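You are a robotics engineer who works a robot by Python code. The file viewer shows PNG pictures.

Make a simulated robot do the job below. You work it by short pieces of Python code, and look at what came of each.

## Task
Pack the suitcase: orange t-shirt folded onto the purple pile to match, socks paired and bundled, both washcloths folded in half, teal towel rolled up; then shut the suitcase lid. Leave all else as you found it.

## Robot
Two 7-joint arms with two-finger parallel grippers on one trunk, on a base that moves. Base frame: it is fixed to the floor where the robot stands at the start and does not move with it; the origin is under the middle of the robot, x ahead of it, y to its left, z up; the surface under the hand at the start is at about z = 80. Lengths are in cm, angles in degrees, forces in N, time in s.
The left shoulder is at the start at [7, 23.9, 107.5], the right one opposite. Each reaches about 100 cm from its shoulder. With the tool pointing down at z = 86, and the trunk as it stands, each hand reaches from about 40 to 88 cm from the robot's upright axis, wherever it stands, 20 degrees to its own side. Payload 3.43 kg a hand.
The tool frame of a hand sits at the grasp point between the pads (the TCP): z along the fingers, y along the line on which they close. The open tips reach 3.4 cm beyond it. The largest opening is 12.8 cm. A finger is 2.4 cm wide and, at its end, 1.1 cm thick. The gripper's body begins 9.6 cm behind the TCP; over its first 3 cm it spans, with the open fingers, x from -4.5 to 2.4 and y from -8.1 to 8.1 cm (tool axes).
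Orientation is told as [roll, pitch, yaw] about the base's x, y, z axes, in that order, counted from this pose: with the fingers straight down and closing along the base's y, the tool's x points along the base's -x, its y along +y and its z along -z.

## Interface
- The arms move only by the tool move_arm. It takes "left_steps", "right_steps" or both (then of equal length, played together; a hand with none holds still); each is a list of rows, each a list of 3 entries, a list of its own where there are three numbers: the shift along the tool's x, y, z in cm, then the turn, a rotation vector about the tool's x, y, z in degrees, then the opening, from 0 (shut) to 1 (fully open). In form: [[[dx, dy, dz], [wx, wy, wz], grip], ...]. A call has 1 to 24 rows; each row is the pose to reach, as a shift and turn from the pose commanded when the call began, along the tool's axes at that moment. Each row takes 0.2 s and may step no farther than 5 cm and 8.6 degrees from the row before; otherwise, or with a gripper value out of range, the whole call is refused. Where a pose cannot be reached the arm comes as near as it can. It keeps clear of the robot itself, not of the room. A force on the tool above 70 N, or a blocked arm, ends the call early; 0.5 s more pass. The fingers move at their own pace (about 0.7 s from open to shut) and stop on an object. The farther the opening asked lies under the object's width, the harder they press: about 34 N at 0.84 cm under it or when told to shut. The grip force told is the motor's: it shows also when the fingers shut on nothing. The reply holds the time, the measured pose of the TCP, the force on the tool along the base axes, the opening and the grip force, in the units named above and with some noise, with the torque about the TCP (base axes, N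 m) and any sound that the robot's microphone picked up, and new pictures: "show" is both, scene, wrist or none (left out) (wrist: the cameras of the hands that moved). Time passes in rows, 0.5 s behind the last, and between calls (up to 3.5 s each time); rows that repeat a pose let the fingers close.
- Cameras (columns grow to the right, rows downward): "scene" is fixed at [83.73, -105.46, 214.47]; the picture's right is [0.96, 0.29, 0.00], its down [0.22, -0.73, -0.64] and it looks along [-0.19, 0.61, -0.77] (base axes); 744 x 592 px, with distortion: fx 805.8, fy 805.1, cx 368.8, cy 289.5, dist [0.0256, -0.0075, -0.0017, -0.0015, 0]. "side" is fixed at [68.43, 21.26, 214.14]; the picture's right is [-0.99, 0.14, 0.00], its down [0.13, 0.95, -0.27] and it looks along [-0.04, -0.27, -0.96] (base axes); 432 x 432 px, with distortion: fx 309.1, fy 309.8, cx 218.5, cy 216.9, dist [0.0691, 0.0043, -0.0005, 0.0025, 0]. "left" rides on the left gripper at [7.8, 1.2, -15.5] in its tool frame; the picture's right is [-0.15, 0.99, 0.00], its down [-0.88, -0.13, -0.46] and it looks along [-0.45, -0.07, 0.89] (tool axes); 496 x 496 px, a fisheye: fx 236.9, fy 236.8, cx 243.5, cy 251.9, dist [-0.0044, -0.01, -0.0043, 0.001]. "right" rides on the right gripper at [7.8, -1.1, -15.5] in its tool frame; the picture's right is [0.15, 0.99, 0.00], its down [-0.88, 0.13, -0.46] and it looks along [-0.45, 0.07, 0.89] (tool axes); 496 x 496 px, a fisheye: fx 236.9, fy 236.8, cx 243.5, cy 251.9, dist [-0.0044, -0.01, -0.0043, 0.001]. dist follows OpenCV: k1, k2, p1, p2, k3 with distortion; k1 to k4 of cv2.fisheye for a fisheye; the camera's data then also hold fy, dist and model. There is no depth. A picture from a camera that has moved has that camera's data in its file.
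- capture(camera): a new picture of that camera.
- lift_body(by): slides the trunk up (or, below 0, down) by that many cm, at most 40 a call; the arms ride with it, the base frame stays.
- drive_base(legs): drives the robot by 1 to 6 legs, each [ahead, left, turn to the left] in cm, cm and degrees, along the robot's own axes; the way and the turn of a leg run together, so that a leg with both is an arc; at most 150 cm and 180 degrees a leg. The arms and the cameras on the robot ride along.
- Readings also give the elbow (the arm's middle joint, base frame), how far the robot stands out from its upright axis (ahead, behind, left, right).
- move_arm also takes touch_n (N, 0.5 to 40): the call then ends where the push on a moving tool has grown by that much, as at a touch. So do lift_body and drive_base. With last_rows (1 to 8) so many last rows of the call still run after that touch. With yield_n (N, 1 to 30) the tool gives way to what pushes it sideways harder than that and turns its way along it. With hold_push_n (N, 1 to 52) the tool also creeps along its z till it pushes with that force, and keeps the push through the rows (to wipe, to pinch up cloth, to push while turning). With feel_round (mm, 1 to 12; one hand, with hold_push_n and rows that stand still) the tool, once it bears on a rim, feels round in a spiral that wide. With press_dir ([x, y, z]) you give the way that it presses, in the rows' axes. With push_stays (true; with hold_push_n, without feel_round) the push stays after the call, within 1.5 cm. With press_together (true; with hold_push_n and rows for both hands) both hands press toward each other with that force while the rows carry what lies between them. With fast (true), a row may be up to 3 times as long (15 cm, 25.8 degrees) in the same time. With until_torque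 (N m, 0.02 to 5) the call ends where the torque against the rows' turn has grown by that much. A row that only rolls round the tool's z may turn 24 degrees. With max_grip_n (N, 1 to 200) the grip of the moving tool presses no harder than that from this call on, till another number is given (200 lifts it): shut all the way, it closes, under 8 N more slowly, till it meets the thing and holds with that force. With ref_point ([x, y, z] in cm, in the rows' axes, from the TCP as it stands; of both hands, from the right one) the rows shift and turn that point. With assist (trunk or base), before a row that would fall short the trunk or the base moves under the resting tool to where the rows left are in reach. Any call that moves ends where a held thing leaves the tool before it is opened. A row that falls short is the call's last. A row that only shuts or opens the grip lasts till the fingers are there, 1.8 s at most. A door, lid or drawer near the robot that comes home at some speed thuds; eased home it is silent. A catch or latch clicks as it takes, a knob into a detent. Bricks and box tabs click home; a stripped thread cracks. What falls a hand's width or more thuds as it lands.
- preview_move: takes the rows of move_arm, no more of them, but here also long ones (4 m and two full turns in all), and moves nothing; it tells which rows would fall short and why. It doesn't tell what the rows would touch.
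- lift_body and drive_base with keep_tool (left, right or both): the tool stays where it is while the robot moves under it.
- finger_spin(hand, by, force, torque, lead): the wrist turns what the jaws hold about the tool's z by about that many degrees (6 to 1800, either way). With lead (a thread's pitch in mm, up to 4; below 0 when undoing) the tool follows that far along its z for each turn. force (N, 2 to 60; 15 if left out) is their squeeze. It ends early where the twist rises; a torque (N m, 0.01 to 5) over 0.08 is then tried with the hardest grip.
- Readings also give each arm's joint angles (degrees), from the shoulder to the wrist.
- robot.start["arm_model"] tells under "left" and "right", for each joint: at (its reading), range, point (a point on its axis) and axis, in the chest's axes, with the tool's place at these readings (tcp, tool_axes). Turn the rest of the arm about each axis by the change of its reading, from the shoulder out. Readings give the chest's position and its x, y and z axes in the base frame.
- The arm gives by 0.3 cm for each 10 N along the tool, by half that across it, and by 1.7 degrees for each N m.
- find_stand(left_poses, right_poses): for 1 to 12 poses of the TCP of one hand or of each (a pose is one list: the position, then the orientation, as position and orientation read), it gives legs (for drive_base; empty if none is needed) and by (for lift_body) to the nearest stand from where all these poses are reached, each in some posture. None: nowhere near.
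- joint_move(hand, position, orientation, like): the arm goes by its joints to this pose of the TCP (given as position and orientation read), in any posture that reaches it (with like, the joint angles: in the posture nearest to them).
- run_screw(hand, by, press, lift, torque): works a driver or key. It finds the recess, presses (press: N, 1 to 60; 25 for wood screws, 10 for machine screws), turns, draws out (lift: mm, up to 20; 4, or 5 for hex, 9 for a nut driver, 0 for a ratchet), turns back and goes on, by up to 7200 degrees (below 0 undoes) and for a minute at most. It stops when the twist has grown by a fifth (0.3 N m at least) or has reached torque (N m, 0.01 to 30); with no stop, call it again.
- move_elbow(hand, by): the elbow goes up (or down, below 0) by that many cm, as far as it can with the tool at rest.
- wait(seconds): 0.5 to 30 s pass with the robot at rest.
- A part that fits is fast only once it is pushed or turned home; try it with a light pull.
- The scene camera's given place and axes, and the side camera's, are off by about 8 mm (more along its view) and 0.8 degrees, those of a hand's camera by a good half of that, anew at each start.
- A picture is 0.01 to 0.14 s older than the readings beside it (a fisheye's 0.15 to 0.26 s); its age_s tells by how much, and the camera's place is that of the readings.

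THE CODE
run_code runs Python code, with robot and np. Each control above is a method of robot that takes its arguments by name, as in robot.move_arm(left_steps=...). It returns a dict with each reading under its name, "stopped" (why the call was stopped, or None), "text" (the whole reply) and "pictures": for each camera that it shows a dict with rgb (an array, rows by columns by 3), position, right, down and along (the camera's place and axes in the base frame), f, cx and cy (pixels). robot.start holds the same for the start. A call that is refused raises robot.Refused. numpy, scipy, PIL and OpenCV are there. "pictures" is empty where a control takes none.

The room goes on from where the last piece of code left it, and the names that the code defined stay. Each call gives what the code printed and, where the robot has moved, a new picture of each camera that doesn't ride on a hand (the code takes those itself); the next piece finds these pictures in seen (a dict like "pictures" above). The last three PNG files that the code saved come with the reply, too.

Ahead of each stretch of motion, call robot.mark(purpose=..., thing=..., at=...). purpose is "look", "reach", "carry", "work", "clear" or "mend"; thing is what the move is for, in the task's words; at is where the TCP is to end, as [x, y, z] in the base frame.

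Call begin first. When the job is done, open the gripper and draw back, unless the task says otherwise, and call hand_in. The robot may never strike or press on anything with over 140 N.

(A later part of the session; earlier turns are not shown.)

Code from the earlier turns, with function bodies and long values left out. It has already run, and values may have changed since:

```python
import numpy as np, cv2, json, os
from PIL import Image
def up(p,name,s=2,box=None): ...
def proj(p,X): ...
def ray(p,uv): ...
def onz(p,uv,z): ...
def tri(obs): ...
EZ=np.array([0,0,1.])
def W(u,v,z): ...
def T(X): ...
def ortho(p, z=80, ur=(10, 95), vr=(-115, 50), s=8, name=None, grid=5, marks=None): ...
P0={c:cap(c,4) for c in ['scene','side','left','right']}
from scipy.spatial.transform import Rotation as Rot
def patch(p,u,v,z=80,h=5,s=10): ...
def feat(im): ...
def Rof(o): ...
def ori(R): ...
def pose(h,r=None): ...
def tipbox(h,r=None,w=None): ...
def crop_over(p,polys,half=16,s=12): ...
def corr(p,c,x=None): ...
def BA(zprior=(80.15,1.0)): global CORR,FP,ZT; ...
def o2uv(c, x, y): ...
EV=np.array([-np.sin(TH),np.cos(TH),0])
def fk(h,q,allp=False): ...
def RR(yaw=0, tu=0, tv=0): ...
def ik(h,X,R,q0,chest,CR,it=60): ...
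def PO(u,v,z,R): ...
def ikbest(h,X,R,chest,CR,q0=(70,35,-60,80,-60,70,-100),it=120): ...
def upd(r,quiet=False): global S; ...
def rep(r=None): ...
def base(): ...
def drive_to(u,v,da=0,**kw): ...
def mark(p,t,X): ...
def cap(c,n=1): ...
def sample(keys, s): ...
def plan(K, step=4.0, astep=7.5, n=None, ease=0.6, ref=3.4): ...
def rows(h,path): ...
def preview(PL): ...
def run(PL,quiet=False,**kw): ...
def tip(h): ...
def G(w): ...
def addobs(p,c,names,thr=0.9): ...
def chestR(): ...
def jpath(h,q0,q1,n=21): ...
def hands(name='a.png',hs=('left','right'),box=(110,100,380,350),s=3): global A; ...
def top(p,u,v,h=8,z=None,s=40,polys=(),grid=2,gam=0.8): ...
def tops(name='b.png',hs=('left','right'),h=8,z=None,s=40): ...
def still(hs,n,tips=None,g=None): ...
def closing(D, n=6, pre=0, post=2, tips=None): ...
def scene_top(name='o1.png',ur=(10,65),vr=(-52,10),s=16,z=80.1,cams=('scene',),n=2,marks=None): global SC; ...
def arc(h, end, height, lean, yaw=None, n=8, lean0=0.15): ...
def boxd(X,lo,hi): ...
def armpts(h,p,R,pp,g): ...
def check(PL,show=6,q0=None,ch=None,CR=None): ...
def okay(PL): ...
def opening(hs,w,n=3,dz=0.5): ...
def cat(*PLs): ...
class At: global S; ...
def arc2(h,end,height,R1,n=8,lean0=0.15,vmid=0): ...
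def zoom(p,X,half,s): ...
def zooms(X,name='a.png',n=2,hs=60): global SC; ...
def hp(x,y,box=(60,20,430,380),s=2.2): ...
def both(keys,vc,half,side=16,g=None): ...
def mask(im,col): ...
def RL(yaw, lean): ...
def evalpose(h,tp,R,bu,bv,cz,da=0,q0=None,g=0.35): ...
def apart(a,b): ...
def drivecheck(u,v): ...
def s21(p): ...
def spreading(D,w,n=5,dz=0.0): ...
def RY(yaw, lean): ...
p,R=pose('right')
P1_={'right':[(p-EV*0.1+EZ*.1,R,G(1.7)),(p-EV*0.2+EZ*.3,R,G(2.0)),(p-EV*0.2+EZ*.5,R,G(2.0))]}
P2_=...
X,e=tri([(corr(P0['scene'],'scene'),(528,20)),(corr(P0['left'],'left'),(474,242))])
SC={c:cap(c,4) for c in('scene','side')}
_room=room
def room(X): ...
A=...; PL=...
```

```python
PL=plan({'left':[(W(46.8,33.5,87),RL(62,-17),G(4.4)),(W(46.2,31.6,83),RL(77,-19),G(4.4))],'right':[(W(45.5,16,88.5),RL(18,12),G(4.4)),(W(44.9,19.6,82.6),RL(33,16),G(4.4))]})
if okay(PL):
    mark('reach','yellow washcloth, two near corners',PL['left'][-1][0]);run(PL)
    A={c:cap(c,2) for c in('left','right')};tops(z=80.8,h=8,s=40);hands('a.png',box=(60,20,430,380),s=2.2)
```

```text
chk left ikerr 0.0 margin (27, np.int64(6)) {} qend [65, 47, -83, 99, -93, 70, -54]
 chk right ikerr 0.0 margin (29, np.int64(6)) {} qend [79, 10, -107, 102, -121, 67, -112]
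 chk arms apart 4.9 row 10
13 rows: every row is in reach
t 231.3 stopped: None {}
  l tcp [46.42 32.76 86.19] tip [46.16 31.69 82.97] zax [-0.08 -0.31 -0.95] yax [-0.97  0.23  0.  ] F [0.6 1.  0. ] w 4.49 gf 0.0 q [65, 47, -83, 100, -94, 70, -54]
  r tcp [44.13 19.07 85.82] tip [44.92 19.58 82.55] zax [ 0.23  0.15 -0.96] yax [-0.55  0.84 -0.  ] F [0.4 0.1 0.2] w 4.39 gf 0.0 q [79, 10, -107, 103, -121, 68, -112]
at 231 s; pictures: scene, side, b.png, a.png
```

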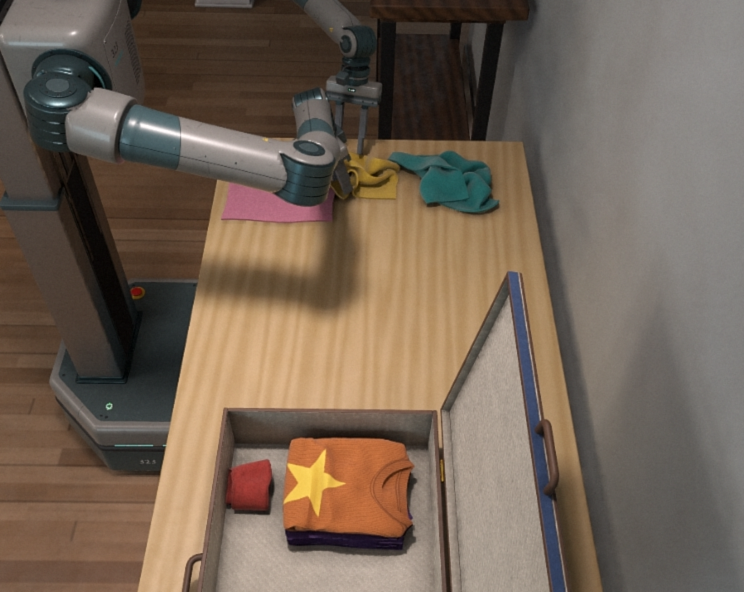

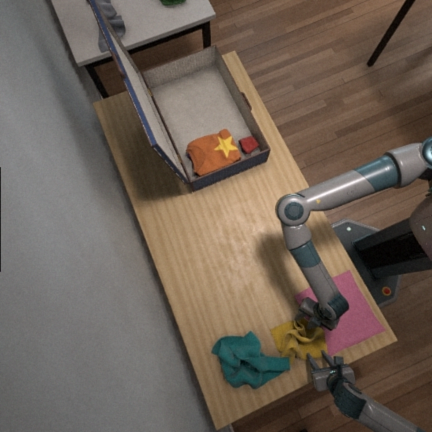

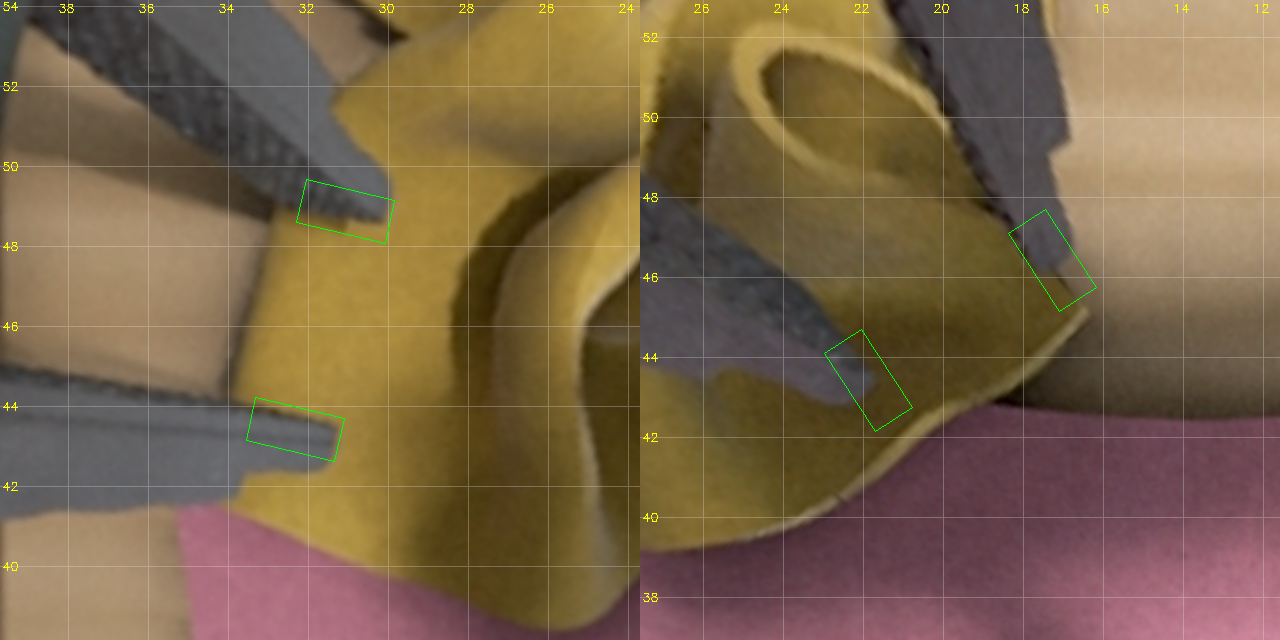

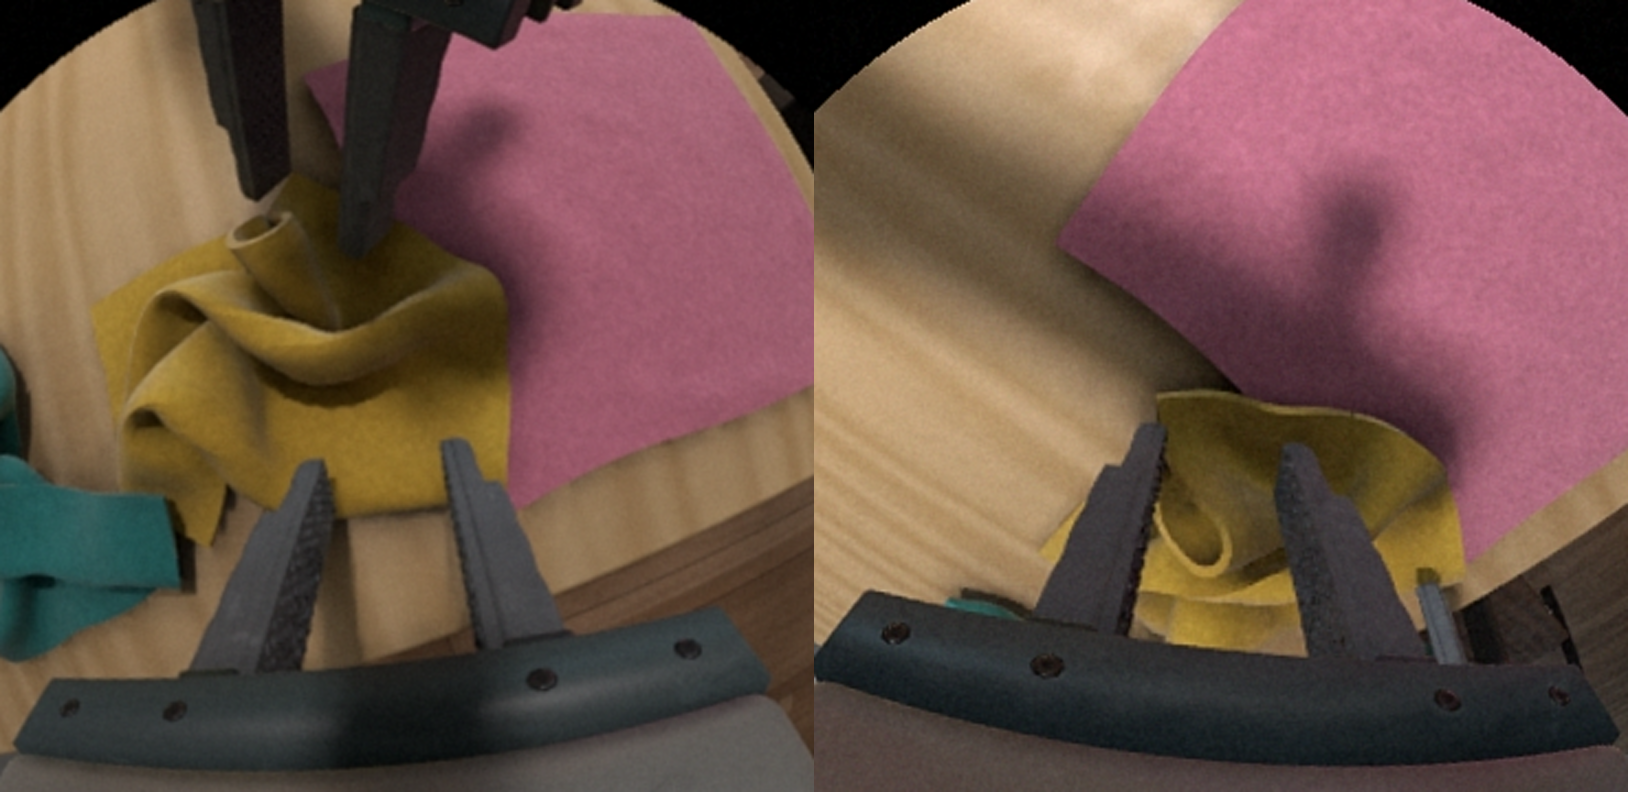

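```python
mark('work','pinch up the yellow washcloth',W(45,32,84))
Rr=RL(33,16)@Rot.from_euler('x',-3,degrees=True).as_matrix()
PL1=plan({'left':[(W(46.6,31.3,81.5),None,None)],'right':[(W(44.8,20.5,81.5),Rr,None)]},n=2)
yl=pose('left')[1][:,1];yr=pose('right')[1][:,1]
with At(PL1): PL2=closing({'left':yl*0.9,'right':yr*0.9},n=8,pre=4,post=3)
run(cat(PL1,PL2),hold_push_n=7);hands('a.png',box=(60,20,430,380),s=2.2)
```

```text
t 234.8 stopped: None {}
  l tcp [45.13 32.46 84.21] tip [44.88 31.39 80.99] zax [-0.07 -0.32 -0.95] yax [-0.97  0.23  0.  ] F [2.6 1.2 7.6] w 0.67 gf 8.3 q [63, 47, -83, 101, -96, 68, -53]
  r tcp [43.35 21.48 84.05] tip [44.04 22.14 80.79] zax [ 0.2   0.19 -0.96] yax [-0.56  0.83  0.05] F [ 2.  -2.   7.5] w 0.77 gf 8.4 q [77, 8, -107, 100, -121, 65, -112]
at 235 s; pictures: scene, side, a.png
```

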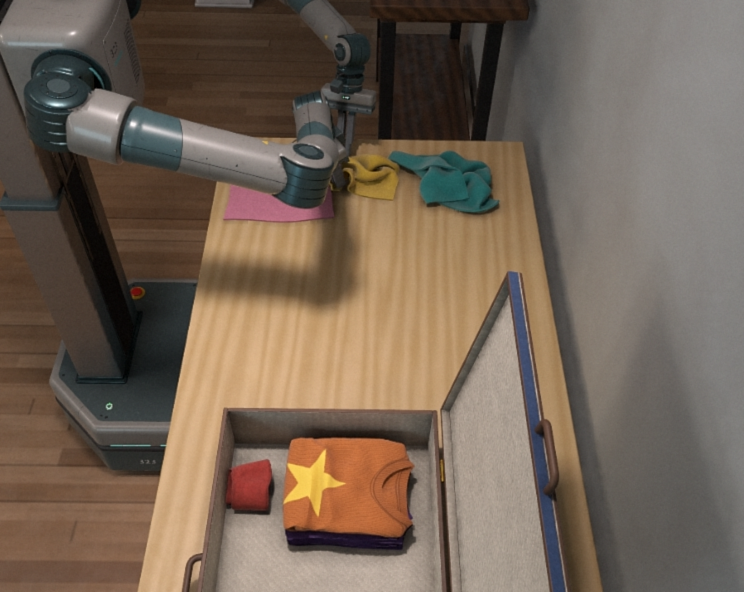

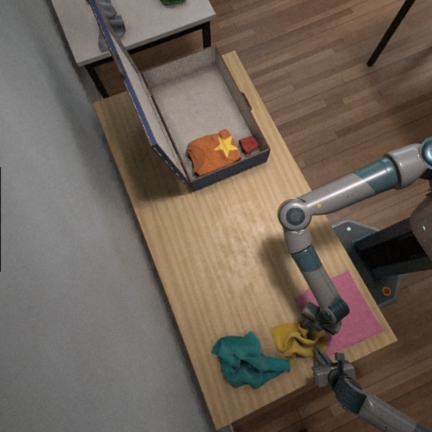

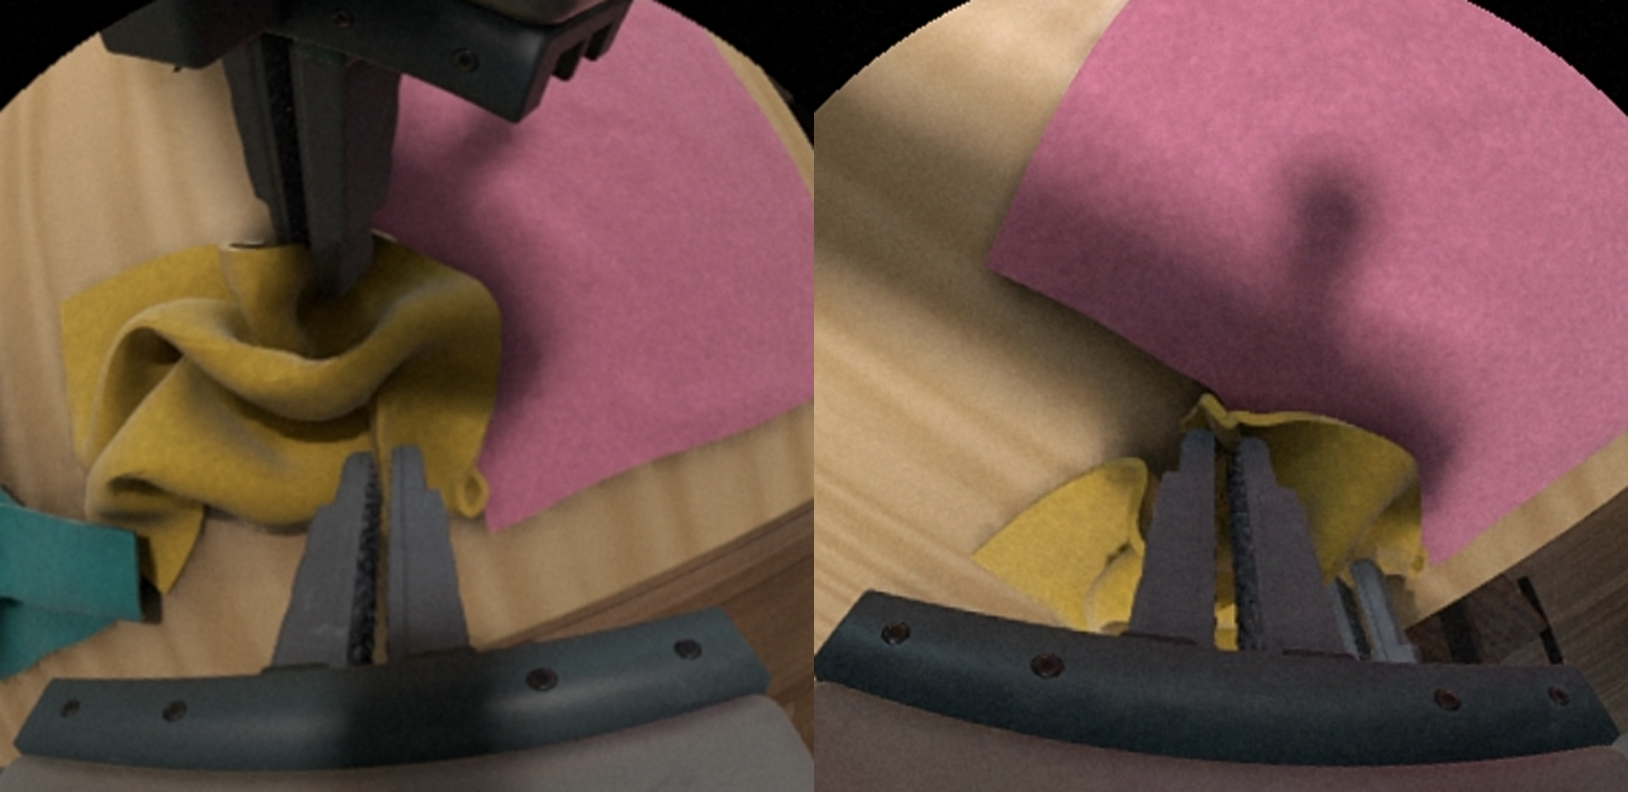

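```python
PL=plan({'left':[(W(45.3,31,85),RL(80,-18),None),(W(46,28,92),RL(88,-14),None)],'right':[(W(44.5,19.5,85),RL(25,12),None),(W(45.5,11.5,92),RL(2,0),None)]},step=2.5)
if okay(PL):
    mark('carry','yellow washcloth, spread it out',PL['left'][-1][0]);run(PL);hands('a.png',box=(60,20,430,380),s=2.2)
```

```text
chk left ikerr 0.1 margin (35, np.int64(4)) {} qend [73, 44, -81, 109, -96, 79, -29]
 chk right ikerr 0.0 margin (31, np.int64(2)) {} qend [86, 17, -97, 100, -96, 82, -98]
 chk arms apart 3.0 row 3
8 rows: every row is in reach
t 237.0 stopped: None {}
  l tcp [45.94 28.79 95.1 ] tip [45.91 27.95 91.81] zax [-0.01 -0.25 -0.97] yax [-1.    0.03  0.  ] F [-0.4 -1.6 -0.7] w 0.57 gf 4.9 q [72, 44, -80, 110, -96, 79, -29]
  r tcp [45.4  11.66 95.18] tip [45.39 11.67 91.78] zax [-0.  0. -1.] yax [-0.03  1.    0.  ] F [ 0.1  2.8 -0.4] w 0.7 gf 5.6 q [85, 16, -97, 100, -96, 82, -97]
at 238 s; pictures: scene, side, a.png
```

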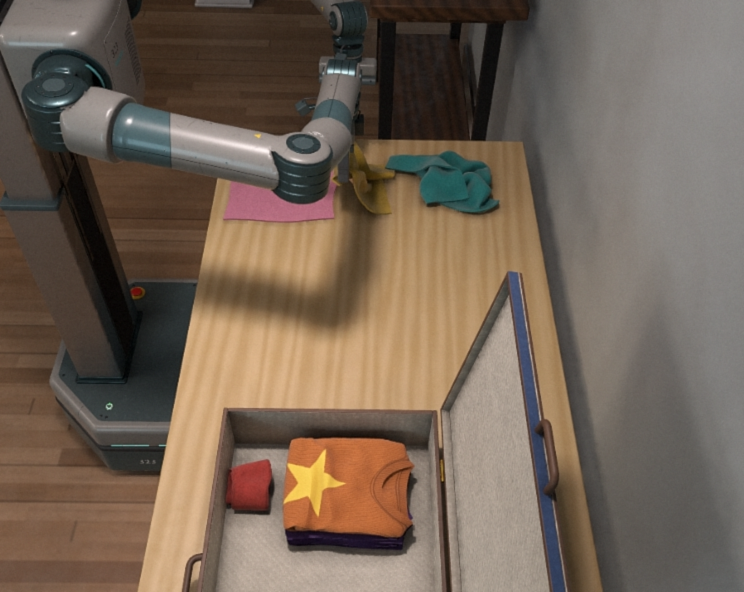

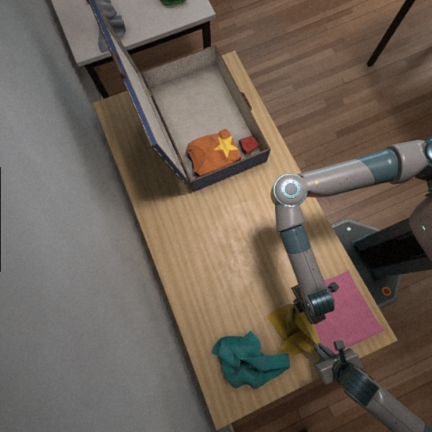

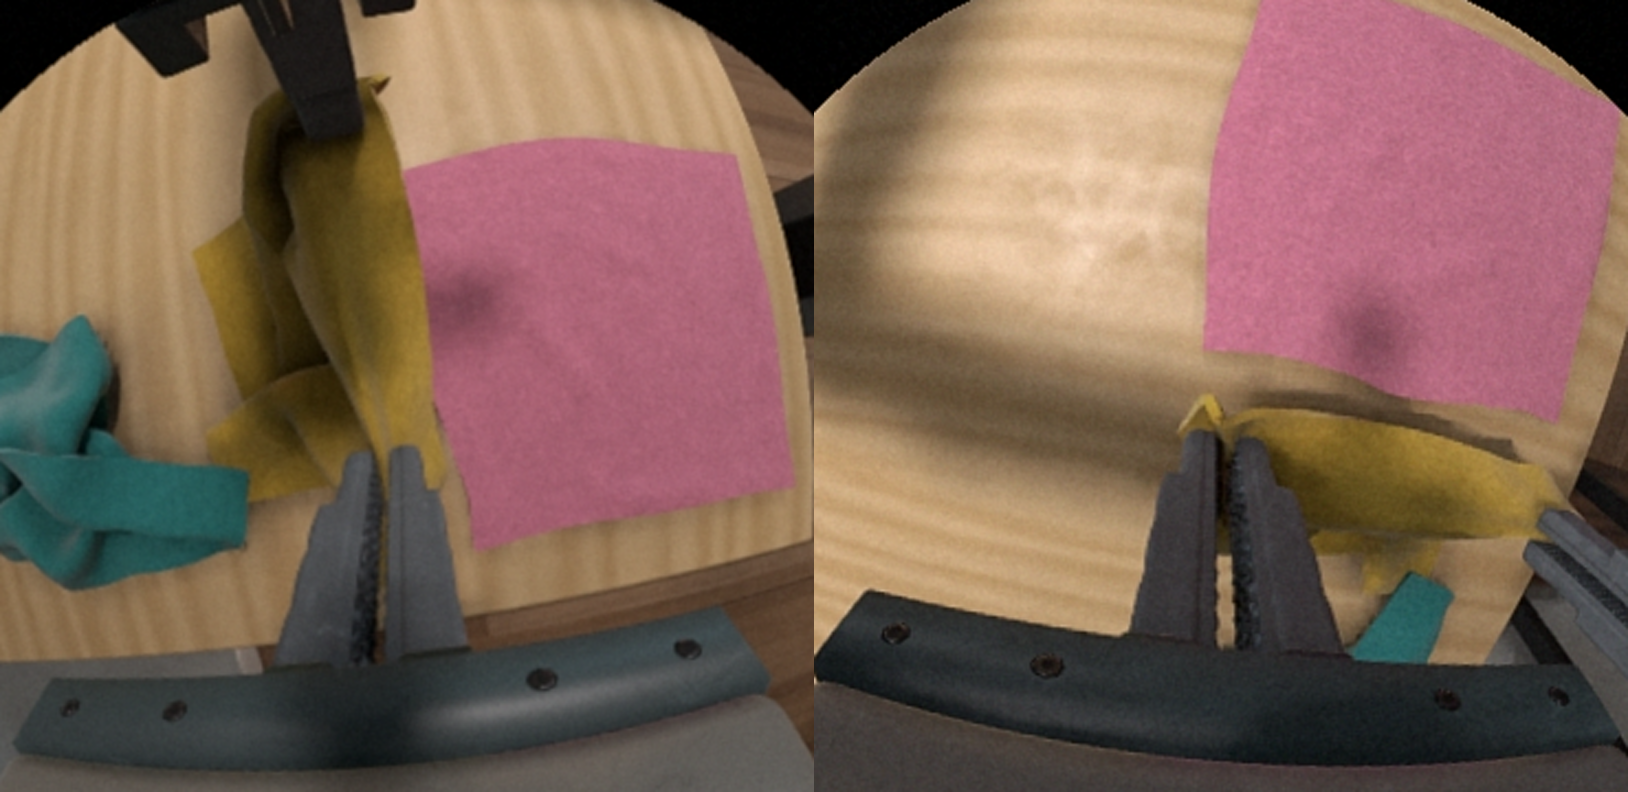

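```python
PL=plan({'left':[(W(52,24,101),RL(90,-14),None),(W(62,19.4,109),RL(90,-14),None)],'right':[(W(51.5,8,101),RL(0,0),None),(W(61.5,3.4,109),RL(0,0),None)]},step=3.5)
if okay(PL):
    mark('carry','yellow washcloth, spread it out',W(62,-8,112));run(PL,quiet=True)
    if drivecheck(-10,-16)>3:
        drive_to(-10,-16);hands('a.png',box=(60,20,430,380),s=2.2);zooms(W(62,-16,96),'b.png',hs=90)
```

```text
chk left ikerr 0.0 margin (23, np.int64(6)) {} qend [89, 21, -76, 71, -86, 92, -40]
 chk right ikerr 0.0 margin (21, np.int64(6)) {} qend [98, 17, -91, 70, -84, 94, -127]
 chk arms apart 4.7 row 5
9 rows: every row is in reach
drive clearance {'case': 31.0, 'lid': 17.7, 'wall': 22.4, 'table': 30.9, 'sidetable': 24.1}
t 242.5 stopped: None {}
  l tcp [ 62.57  -8.62 112.25] tip [ 62.56  -9.42 108.94] zax [-0.   -0.23 -0.97] yax [-1.    0.01  0.  ] F [ 0.1 -0.5  0.1] w 0.56 gf 4.9 q [90, 22, -76, 72, -86, 92, -39]
  r tcp [ 62.05 -25.36 112.37] tip [ 62.05 -25.36 108.97] zax [ 0. -0. -1.] yax [ 0.01  1.   -0.  ] F [-0.3  0.7  0. ] w 0.68 gf 5.0 q [98, 17, -90, 70, -84, 95, -126]
base (array([ -9.61433957, -16.38824197]), np.float64(-0.05000000000000071)) [-3.92, -18.71, 127.5]
at 245 s; pictures: scene, side, a.png, b.png
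```

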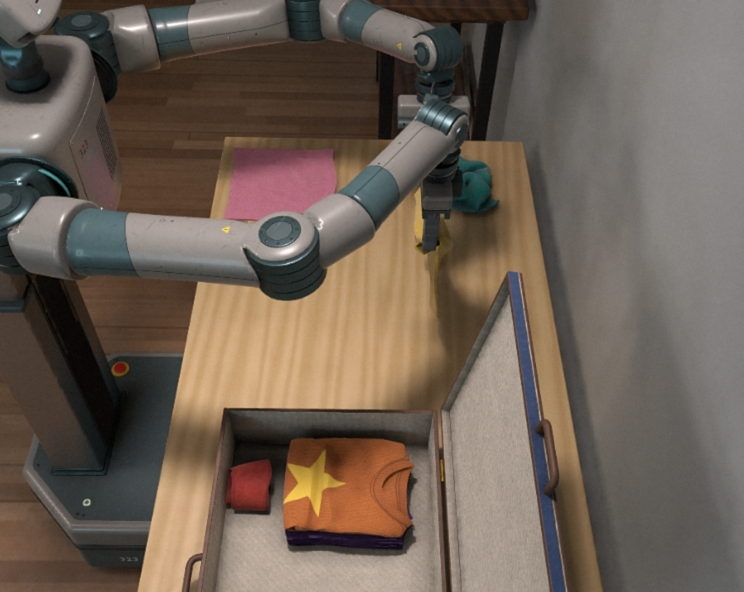

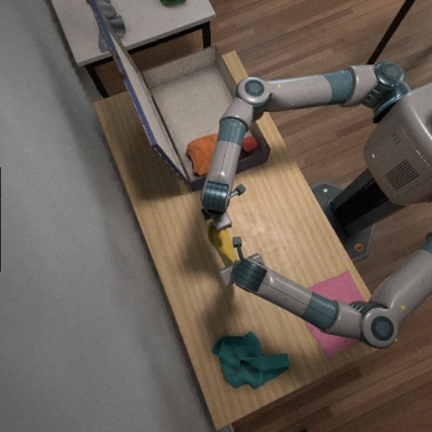

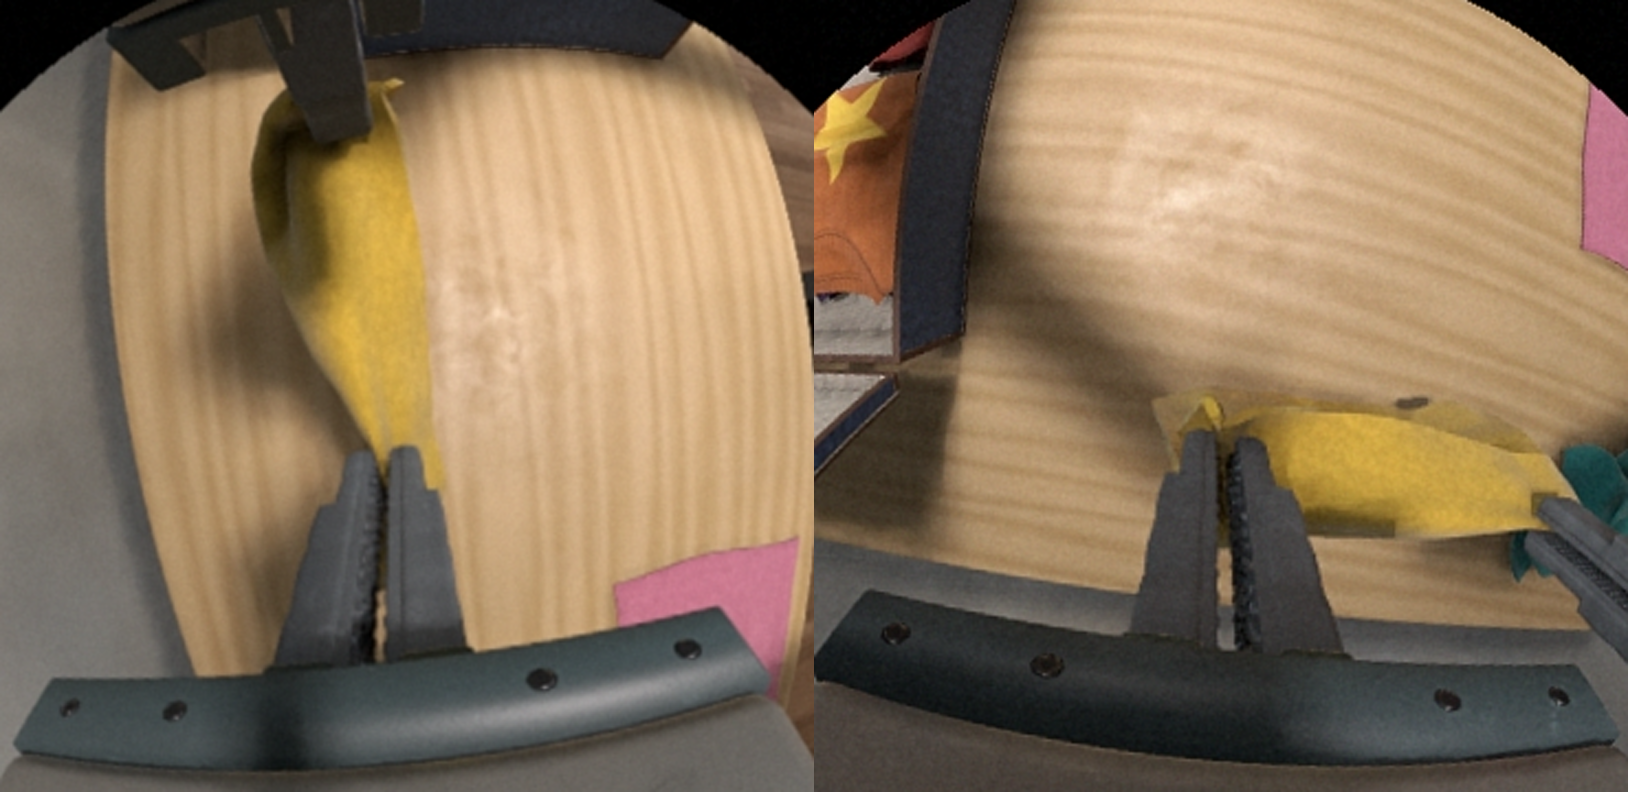

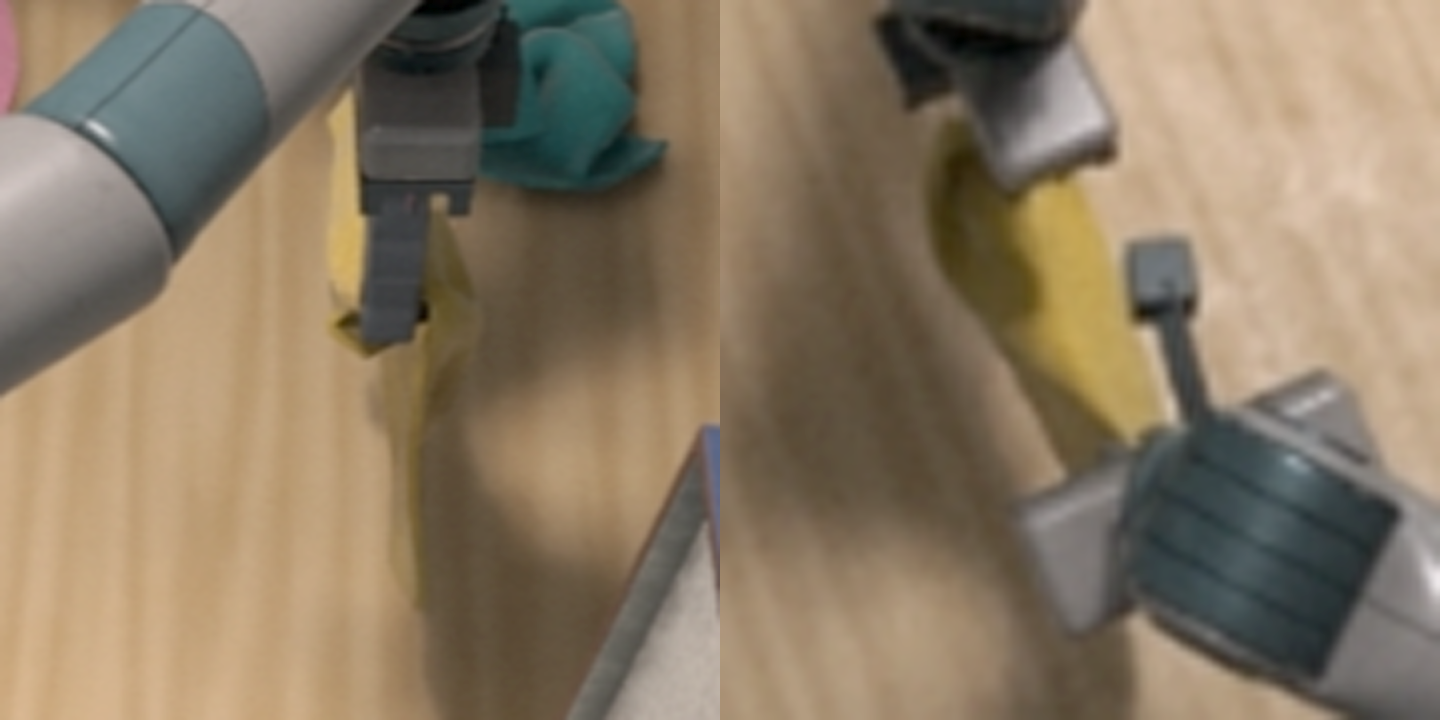

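```python
import inspect
rep()
print(base())
from PIL import Image
for c in ['scene','side']:
    p=robot.capture(camera=c)
    print(p.keys())
    Image.fromarray(p['pictures'][c]['rgb']).save(f'/tmp/{c}.png')
```

```text
t 242.5 stopped: None {}
  l tcp [ 62.57  -8.62 112.25] tip [ 62.56  -9.42 108.94] zax [-0.   -0.23 -0.97] yax [-1.    0.01  0.  ] F [ 0.1 -0.5  0.1] w 0.56 gf 4.9 q [90, 22, -76, 72, -86, 92, -39]
  r tcp [ 62.05 -25.36 112.37] tip [ 62.05 -25.36 108.97] zax [ 0. -0. -1.] yax [ 0.01  1.   -0.  ] F [-0.3  0.7  0. ] w 0.68 gf 5.0 q [98, 17, -90, 70, -84, 95, -126]
(array([ -9.61433957, -16.38824197]), np.float64(-0.05000000000000071))
dict_keys(['stopped', 'text', 'taken', 'pictures'])
dict_keys(['stopped', 'text', 'taken', 'pictures'])
at 245 s; pictures: scene.png, side.png
```

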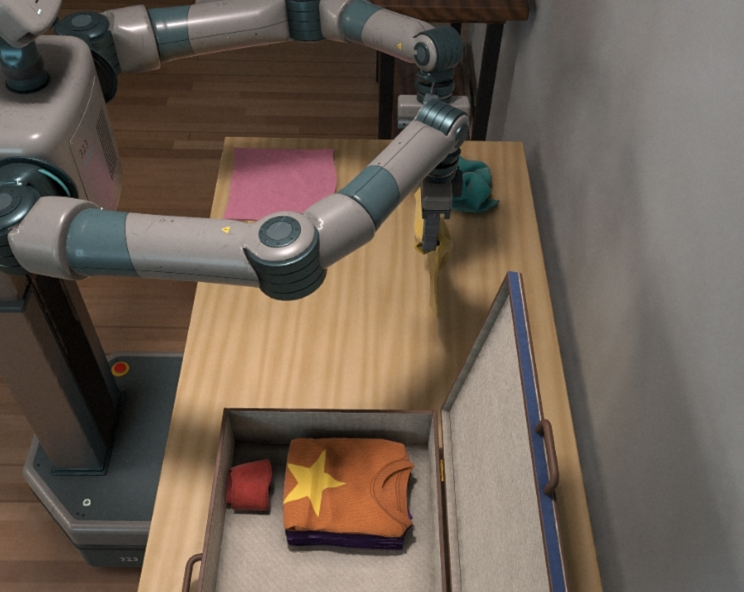

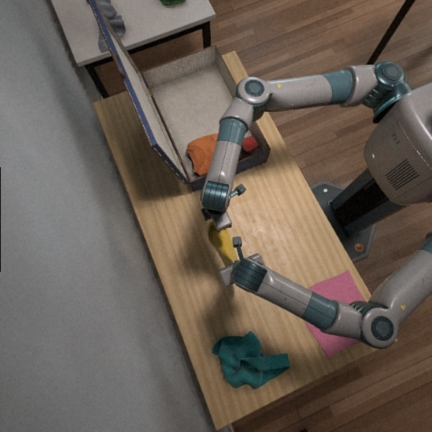

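```python
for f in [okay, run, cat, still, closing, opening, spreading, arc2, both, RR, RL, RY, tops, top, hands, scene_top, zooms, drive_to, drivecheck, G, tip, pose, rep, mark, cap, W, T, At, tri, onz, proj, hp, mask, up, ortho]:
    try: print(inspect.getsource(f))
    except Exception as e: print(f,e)
a=cap('left');b=cap('right')
Image.fromarray(np.hstack([a['rgb'],b['rgb']]).astype(np.uint8)).resize((1984,992)).save('/tmp/a.png')
```

```text
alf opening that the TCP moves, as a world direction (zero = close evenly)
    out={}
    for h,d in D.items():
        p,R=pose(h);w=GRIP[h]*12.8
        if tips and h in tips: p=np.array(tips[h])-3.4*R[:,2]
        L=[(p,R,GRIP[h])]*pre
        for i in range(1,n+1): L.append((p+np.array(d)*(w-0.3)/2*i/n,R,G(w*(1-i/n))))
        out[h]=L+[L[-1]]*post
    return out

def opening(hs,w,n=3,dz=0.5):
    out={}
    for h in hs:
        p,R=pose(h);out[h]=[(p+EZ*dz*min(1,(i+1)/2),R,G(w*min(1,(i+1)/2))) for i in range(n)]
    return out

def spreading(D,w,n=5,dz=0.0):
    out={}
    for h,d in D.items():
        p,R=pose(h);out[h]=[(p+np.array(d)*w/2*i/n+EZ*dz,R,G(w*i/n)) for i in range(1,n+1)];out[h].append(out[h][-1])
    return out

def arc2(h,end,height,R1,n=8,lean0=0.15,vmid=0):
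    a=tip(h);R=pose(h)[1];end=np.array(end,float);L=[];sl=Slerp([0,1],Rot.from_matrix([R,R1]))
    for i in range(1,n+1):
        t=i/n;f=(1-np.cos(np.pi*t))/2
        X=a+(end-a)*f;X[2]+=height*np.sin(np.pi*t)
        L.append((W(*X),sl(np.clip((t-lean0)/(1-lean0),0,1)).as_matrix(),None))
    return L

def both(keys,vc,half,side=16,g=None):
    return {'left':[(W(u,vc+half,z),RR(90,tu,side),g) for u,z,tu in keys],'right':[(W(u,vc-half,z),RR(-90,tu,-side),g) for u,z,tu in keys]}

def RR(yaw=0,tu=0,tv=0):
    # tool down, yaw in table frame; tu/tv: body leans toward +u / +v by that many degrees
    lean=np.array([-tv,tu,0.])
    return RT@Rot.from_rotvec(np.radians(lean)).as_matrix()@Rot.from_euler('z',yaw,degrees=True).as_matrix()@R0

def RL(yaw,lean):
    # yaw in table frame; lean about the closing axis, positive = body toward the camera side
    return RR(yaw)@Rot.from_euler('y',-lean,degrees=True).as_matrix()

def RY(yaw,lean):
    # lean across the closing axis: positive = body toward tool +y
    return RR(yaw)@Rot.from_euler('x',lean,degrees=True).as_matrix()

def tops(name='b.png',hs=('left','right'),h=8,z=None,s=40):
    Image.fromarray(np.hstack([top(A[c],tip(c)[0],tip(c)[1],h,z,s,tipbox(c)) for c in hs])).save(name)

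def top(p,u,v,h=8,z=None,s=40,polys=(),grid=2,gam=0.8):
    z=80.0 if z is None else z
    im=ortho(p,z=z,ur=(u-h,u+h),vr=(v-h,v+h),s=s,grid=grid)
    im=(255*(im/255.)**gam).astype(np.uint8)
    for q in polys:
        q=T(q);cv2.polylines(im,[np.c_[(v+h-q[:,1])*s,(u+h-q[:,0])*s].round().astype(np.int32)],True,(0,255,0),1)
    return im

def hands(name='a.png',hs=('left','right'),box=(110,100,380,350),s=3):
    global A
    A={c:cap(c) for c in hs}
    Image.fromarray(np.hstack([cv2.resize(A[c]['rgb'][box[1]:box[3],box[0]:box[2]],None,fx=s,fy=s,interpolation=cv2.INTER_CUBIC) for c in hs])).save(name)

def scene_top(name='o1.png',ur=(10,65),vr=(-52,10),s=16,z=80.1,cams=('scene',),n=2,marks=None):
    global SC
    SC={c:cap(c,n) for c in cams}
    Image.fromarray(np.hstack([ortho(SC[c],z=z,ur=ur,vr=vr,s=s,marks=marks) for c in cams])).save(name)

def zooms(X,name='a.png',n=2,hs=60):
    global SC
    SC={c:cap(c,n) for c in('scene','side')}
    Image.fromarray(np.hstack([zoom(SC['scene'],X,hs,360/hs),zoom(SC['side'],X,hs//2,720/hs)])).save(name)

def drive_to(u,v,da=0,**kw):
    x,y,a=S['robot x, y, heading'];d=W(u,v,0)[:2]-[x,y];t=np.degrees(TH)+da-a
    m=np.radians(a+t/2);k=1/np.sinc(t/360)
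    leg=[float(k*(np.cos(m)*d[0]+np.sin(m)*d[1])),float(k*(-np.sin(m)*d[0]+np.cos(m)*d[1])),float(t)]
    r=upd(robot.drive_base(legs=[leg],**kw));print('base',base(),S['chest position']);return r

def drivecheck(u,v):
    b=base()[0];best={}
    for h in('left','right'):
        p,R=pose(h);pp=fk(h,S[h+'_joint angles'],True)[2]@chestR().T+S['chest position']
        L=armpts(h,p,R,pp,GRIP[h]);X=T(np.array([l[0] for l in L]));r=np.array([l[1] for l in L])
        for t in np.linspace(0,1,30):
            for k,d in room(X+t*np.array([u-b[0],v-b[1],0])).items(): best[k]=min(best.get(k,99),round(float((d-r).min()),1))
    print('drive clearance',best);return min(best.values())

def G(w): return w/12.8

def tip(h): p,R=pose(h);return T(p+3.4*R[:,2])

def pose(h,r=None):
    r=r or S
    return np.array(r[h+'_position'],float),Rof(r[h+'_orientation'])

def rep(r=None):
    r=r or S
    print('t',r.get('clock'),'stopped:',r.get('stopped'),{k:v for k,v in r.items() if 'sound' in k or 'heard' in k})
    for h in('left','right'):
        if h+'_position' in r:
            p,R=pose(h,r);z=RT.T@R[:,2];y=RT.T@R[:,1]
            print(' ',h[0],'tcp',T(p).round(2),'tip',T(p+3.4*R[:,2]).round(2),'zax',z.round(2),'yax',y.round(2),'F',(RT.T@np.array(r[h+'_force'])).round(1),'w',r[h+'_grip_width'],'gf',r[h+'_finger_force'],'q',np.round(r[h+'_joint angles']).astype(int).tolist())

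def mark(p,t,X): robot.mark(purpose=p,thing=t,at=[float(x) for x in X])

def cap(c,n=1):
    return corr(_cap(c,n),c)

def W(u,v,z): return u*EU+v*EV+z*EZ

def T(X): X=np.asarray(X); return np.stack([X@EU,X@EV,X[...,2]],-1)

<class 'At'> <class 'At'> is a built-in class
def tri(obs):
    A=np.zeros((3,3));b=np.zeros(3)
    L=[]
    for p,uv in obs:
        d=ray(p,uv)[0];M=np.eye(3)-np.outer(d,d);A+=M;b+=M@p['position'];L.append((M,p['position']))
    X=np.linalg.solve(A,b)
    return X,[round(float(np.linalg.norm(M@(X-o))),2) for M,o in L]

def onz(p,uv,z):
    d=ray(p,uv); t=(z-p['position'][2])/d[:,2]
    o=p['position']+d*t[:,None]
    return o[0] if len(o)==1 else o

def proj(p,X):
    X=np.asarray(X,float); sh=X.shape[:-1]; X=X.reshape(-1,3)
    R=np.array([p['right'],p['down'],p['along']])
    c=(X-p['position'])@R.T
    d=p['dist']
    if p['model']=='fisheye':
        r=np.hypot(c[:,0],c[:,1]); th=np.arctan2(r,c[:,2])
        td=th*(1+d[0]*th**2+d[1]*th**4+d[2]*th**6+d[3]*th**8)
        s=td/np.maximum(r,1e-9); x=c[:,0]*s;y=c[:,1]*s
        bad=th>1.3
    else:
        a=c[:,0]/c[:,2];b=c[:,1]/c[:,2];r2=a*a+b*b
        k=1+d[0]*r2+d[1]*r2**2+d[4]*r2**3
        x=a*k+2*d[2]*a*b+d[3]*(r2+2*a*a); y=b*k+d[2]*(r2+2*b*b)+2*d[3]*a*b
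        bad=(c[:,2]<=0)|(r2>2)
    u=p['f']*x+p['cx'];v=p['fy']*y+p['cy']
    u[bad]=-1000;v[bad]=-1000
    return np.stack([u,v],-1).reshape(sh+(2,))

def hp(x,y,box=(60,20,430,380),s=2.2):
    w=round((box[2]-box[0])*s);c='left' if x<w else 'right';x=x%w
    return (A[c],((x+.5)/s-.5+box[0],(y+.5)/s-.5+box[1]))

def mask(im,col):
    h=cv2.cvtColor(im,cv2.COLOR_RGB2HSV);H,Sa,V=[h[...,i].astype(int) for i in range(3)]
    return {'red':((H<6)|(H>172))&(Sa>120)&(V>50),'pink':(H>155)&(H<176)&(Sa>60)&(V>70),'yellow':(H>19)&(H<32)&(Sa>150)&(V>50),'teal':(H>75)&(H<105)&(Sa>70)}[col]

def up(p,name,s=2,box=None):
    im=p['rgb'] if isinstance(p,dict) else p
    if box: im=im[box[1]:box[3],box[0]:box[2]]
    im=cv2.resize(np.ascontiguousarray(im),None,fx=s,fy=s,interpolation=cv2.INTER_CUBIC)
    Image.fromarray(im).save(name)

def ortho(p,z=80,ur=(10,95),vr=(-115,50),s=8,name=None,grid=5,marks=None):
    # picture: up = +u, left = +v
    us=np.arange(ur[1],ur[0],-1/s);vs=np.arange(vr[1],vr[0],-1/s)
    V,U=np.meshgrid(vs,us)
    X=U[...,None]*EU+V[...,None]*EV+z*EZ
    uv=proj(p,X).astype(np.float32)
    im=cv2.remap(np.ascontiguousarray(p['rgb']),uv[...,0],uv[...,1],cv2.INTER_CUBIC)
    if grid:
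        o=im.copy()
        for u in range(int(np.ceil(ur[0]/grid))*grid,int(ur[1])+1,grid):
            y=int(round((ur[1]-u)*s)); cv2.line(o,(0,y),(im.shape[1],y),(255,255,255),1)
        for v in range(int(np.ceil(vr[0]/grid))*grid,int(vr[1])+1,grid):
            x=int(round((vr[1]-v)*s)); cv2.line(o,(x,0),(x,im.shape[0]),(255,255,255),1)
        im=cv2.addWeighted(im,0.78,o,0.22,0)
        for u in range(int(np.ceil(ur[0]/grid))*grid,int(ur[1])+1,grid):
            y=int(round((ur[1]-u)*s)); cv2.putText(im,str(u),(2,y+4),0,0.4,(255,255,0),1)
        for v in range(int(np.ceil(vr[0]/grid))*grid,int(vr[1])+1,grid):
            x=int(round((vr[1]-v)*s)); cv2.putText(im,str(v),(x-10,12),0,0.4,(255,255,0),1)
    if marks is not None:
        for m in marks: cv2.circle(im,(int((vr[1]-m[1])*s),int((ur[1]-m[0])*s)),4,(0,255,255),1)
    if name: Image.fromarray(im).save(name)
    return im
at 245 s; pictures: a.png
```

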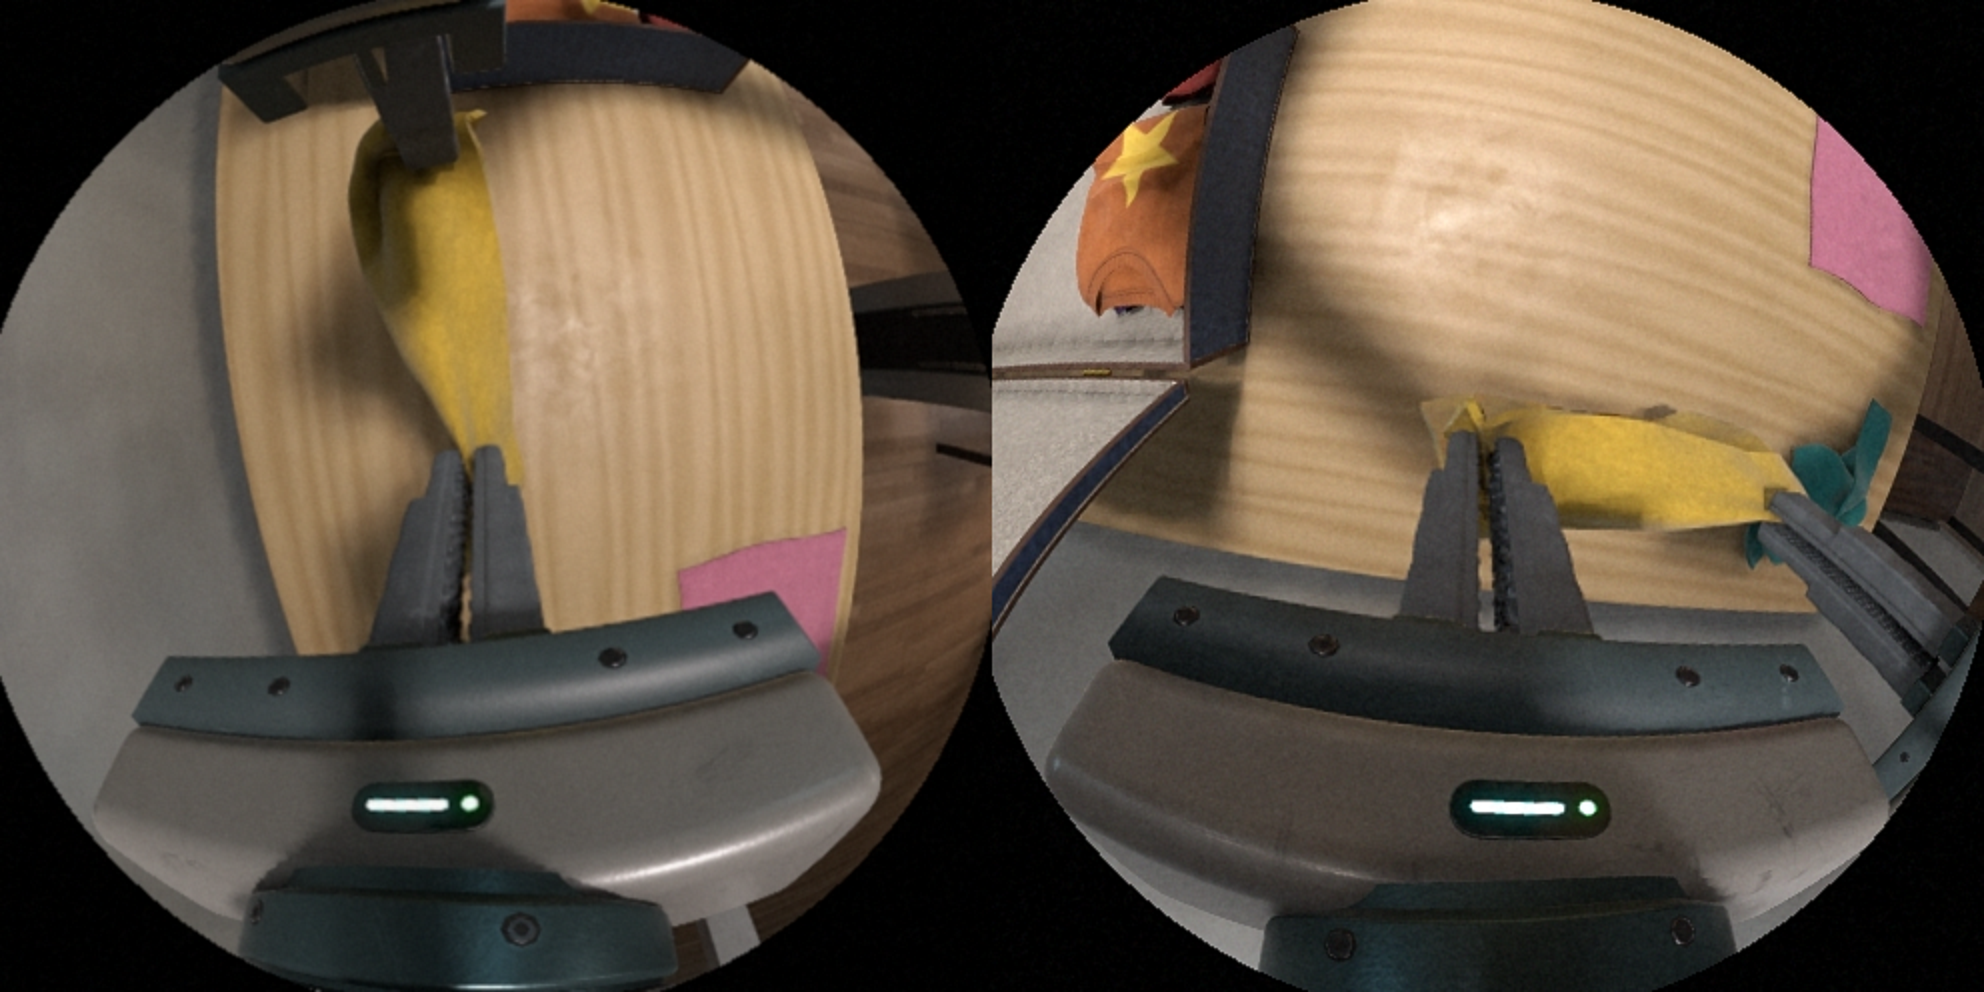

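```python
zooms(W(62,-17,97),'/tmp/a.png',n=3,hs=80)
```

```text
at 245 s; pictures: a.png
```

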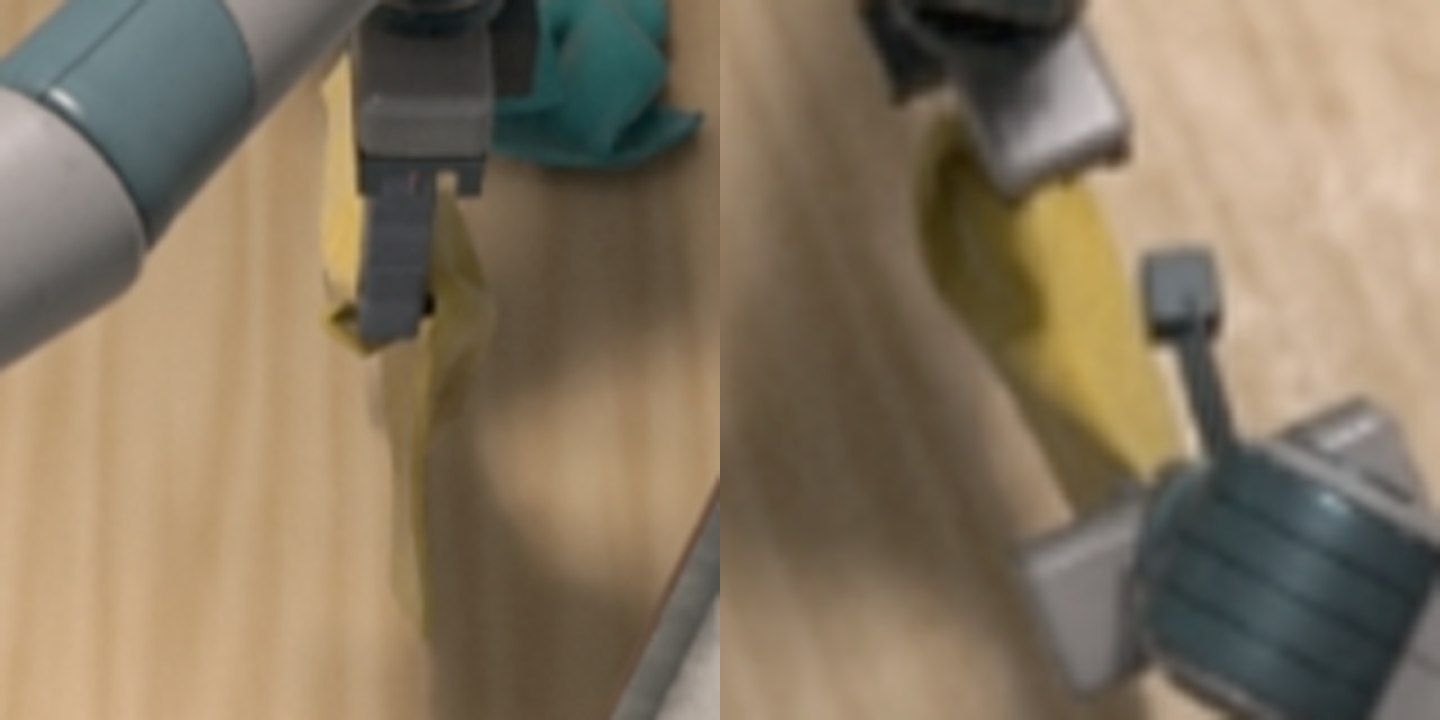

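```python
l0=tip('left');r0=tip('right')
path=[(61,103.5),(54,96.5),(46,89),(38,84),(33,82.2)]
PL=plan({'left':[(W(u+0.5,l0[1],z),None,None) for u,z in path],'right':[(W(u,r0[1],z),None,None) for u,z in path]},step=2.6)
print(len(PL['left']))
if okay(PL):
    mark('work','yellow washcloth',PL['left'][-1][0])
    run(PL)
    hands('/tmp/a.png',box=(40,0,456,400),s=2)
    scene_top('/tmp/o1.png',ur=(20,70),vr=(-45,10),s=14,cams=('scene','side'))
```

```text
18
 chk left ikerr 0.0 margin (19, np.int64(4)) {} qend [62, 37, -90, 125, -117, 76, -2]
 chk right ikerr 0.0 margin (20, np.int64(4)) {} qend [75, 28, -104, 124, -114, 80, -81]
 chk arms apart 4.6 row 0
18 rows: every row is in reach
t 249.4 stopped: None {}
  l tcp [33.5  -8.4  85.49] tip [33.5  -9.2  82.19] zax [-0.   -0.24 -0.97] yax [-1.    0.01  0.  ] F [ 0.3 -0.4  0.5] w 0.57 gf 5.1 q [62, 37, -90, 125, -118, 76, -2]
  r tcp [ 32.98 -25.2   85.63] tip [ 32.99 -25.21  82.23] zax [ 0. -0. -1.] yax [ 0.  1. -0.] F [0.6 1.  0.1] w 0.68 gf 5.3 q [74, 28, -104, 124, -114, 81, -80]
at 249 s; pictures: scene, side, a.png, o1.png
```

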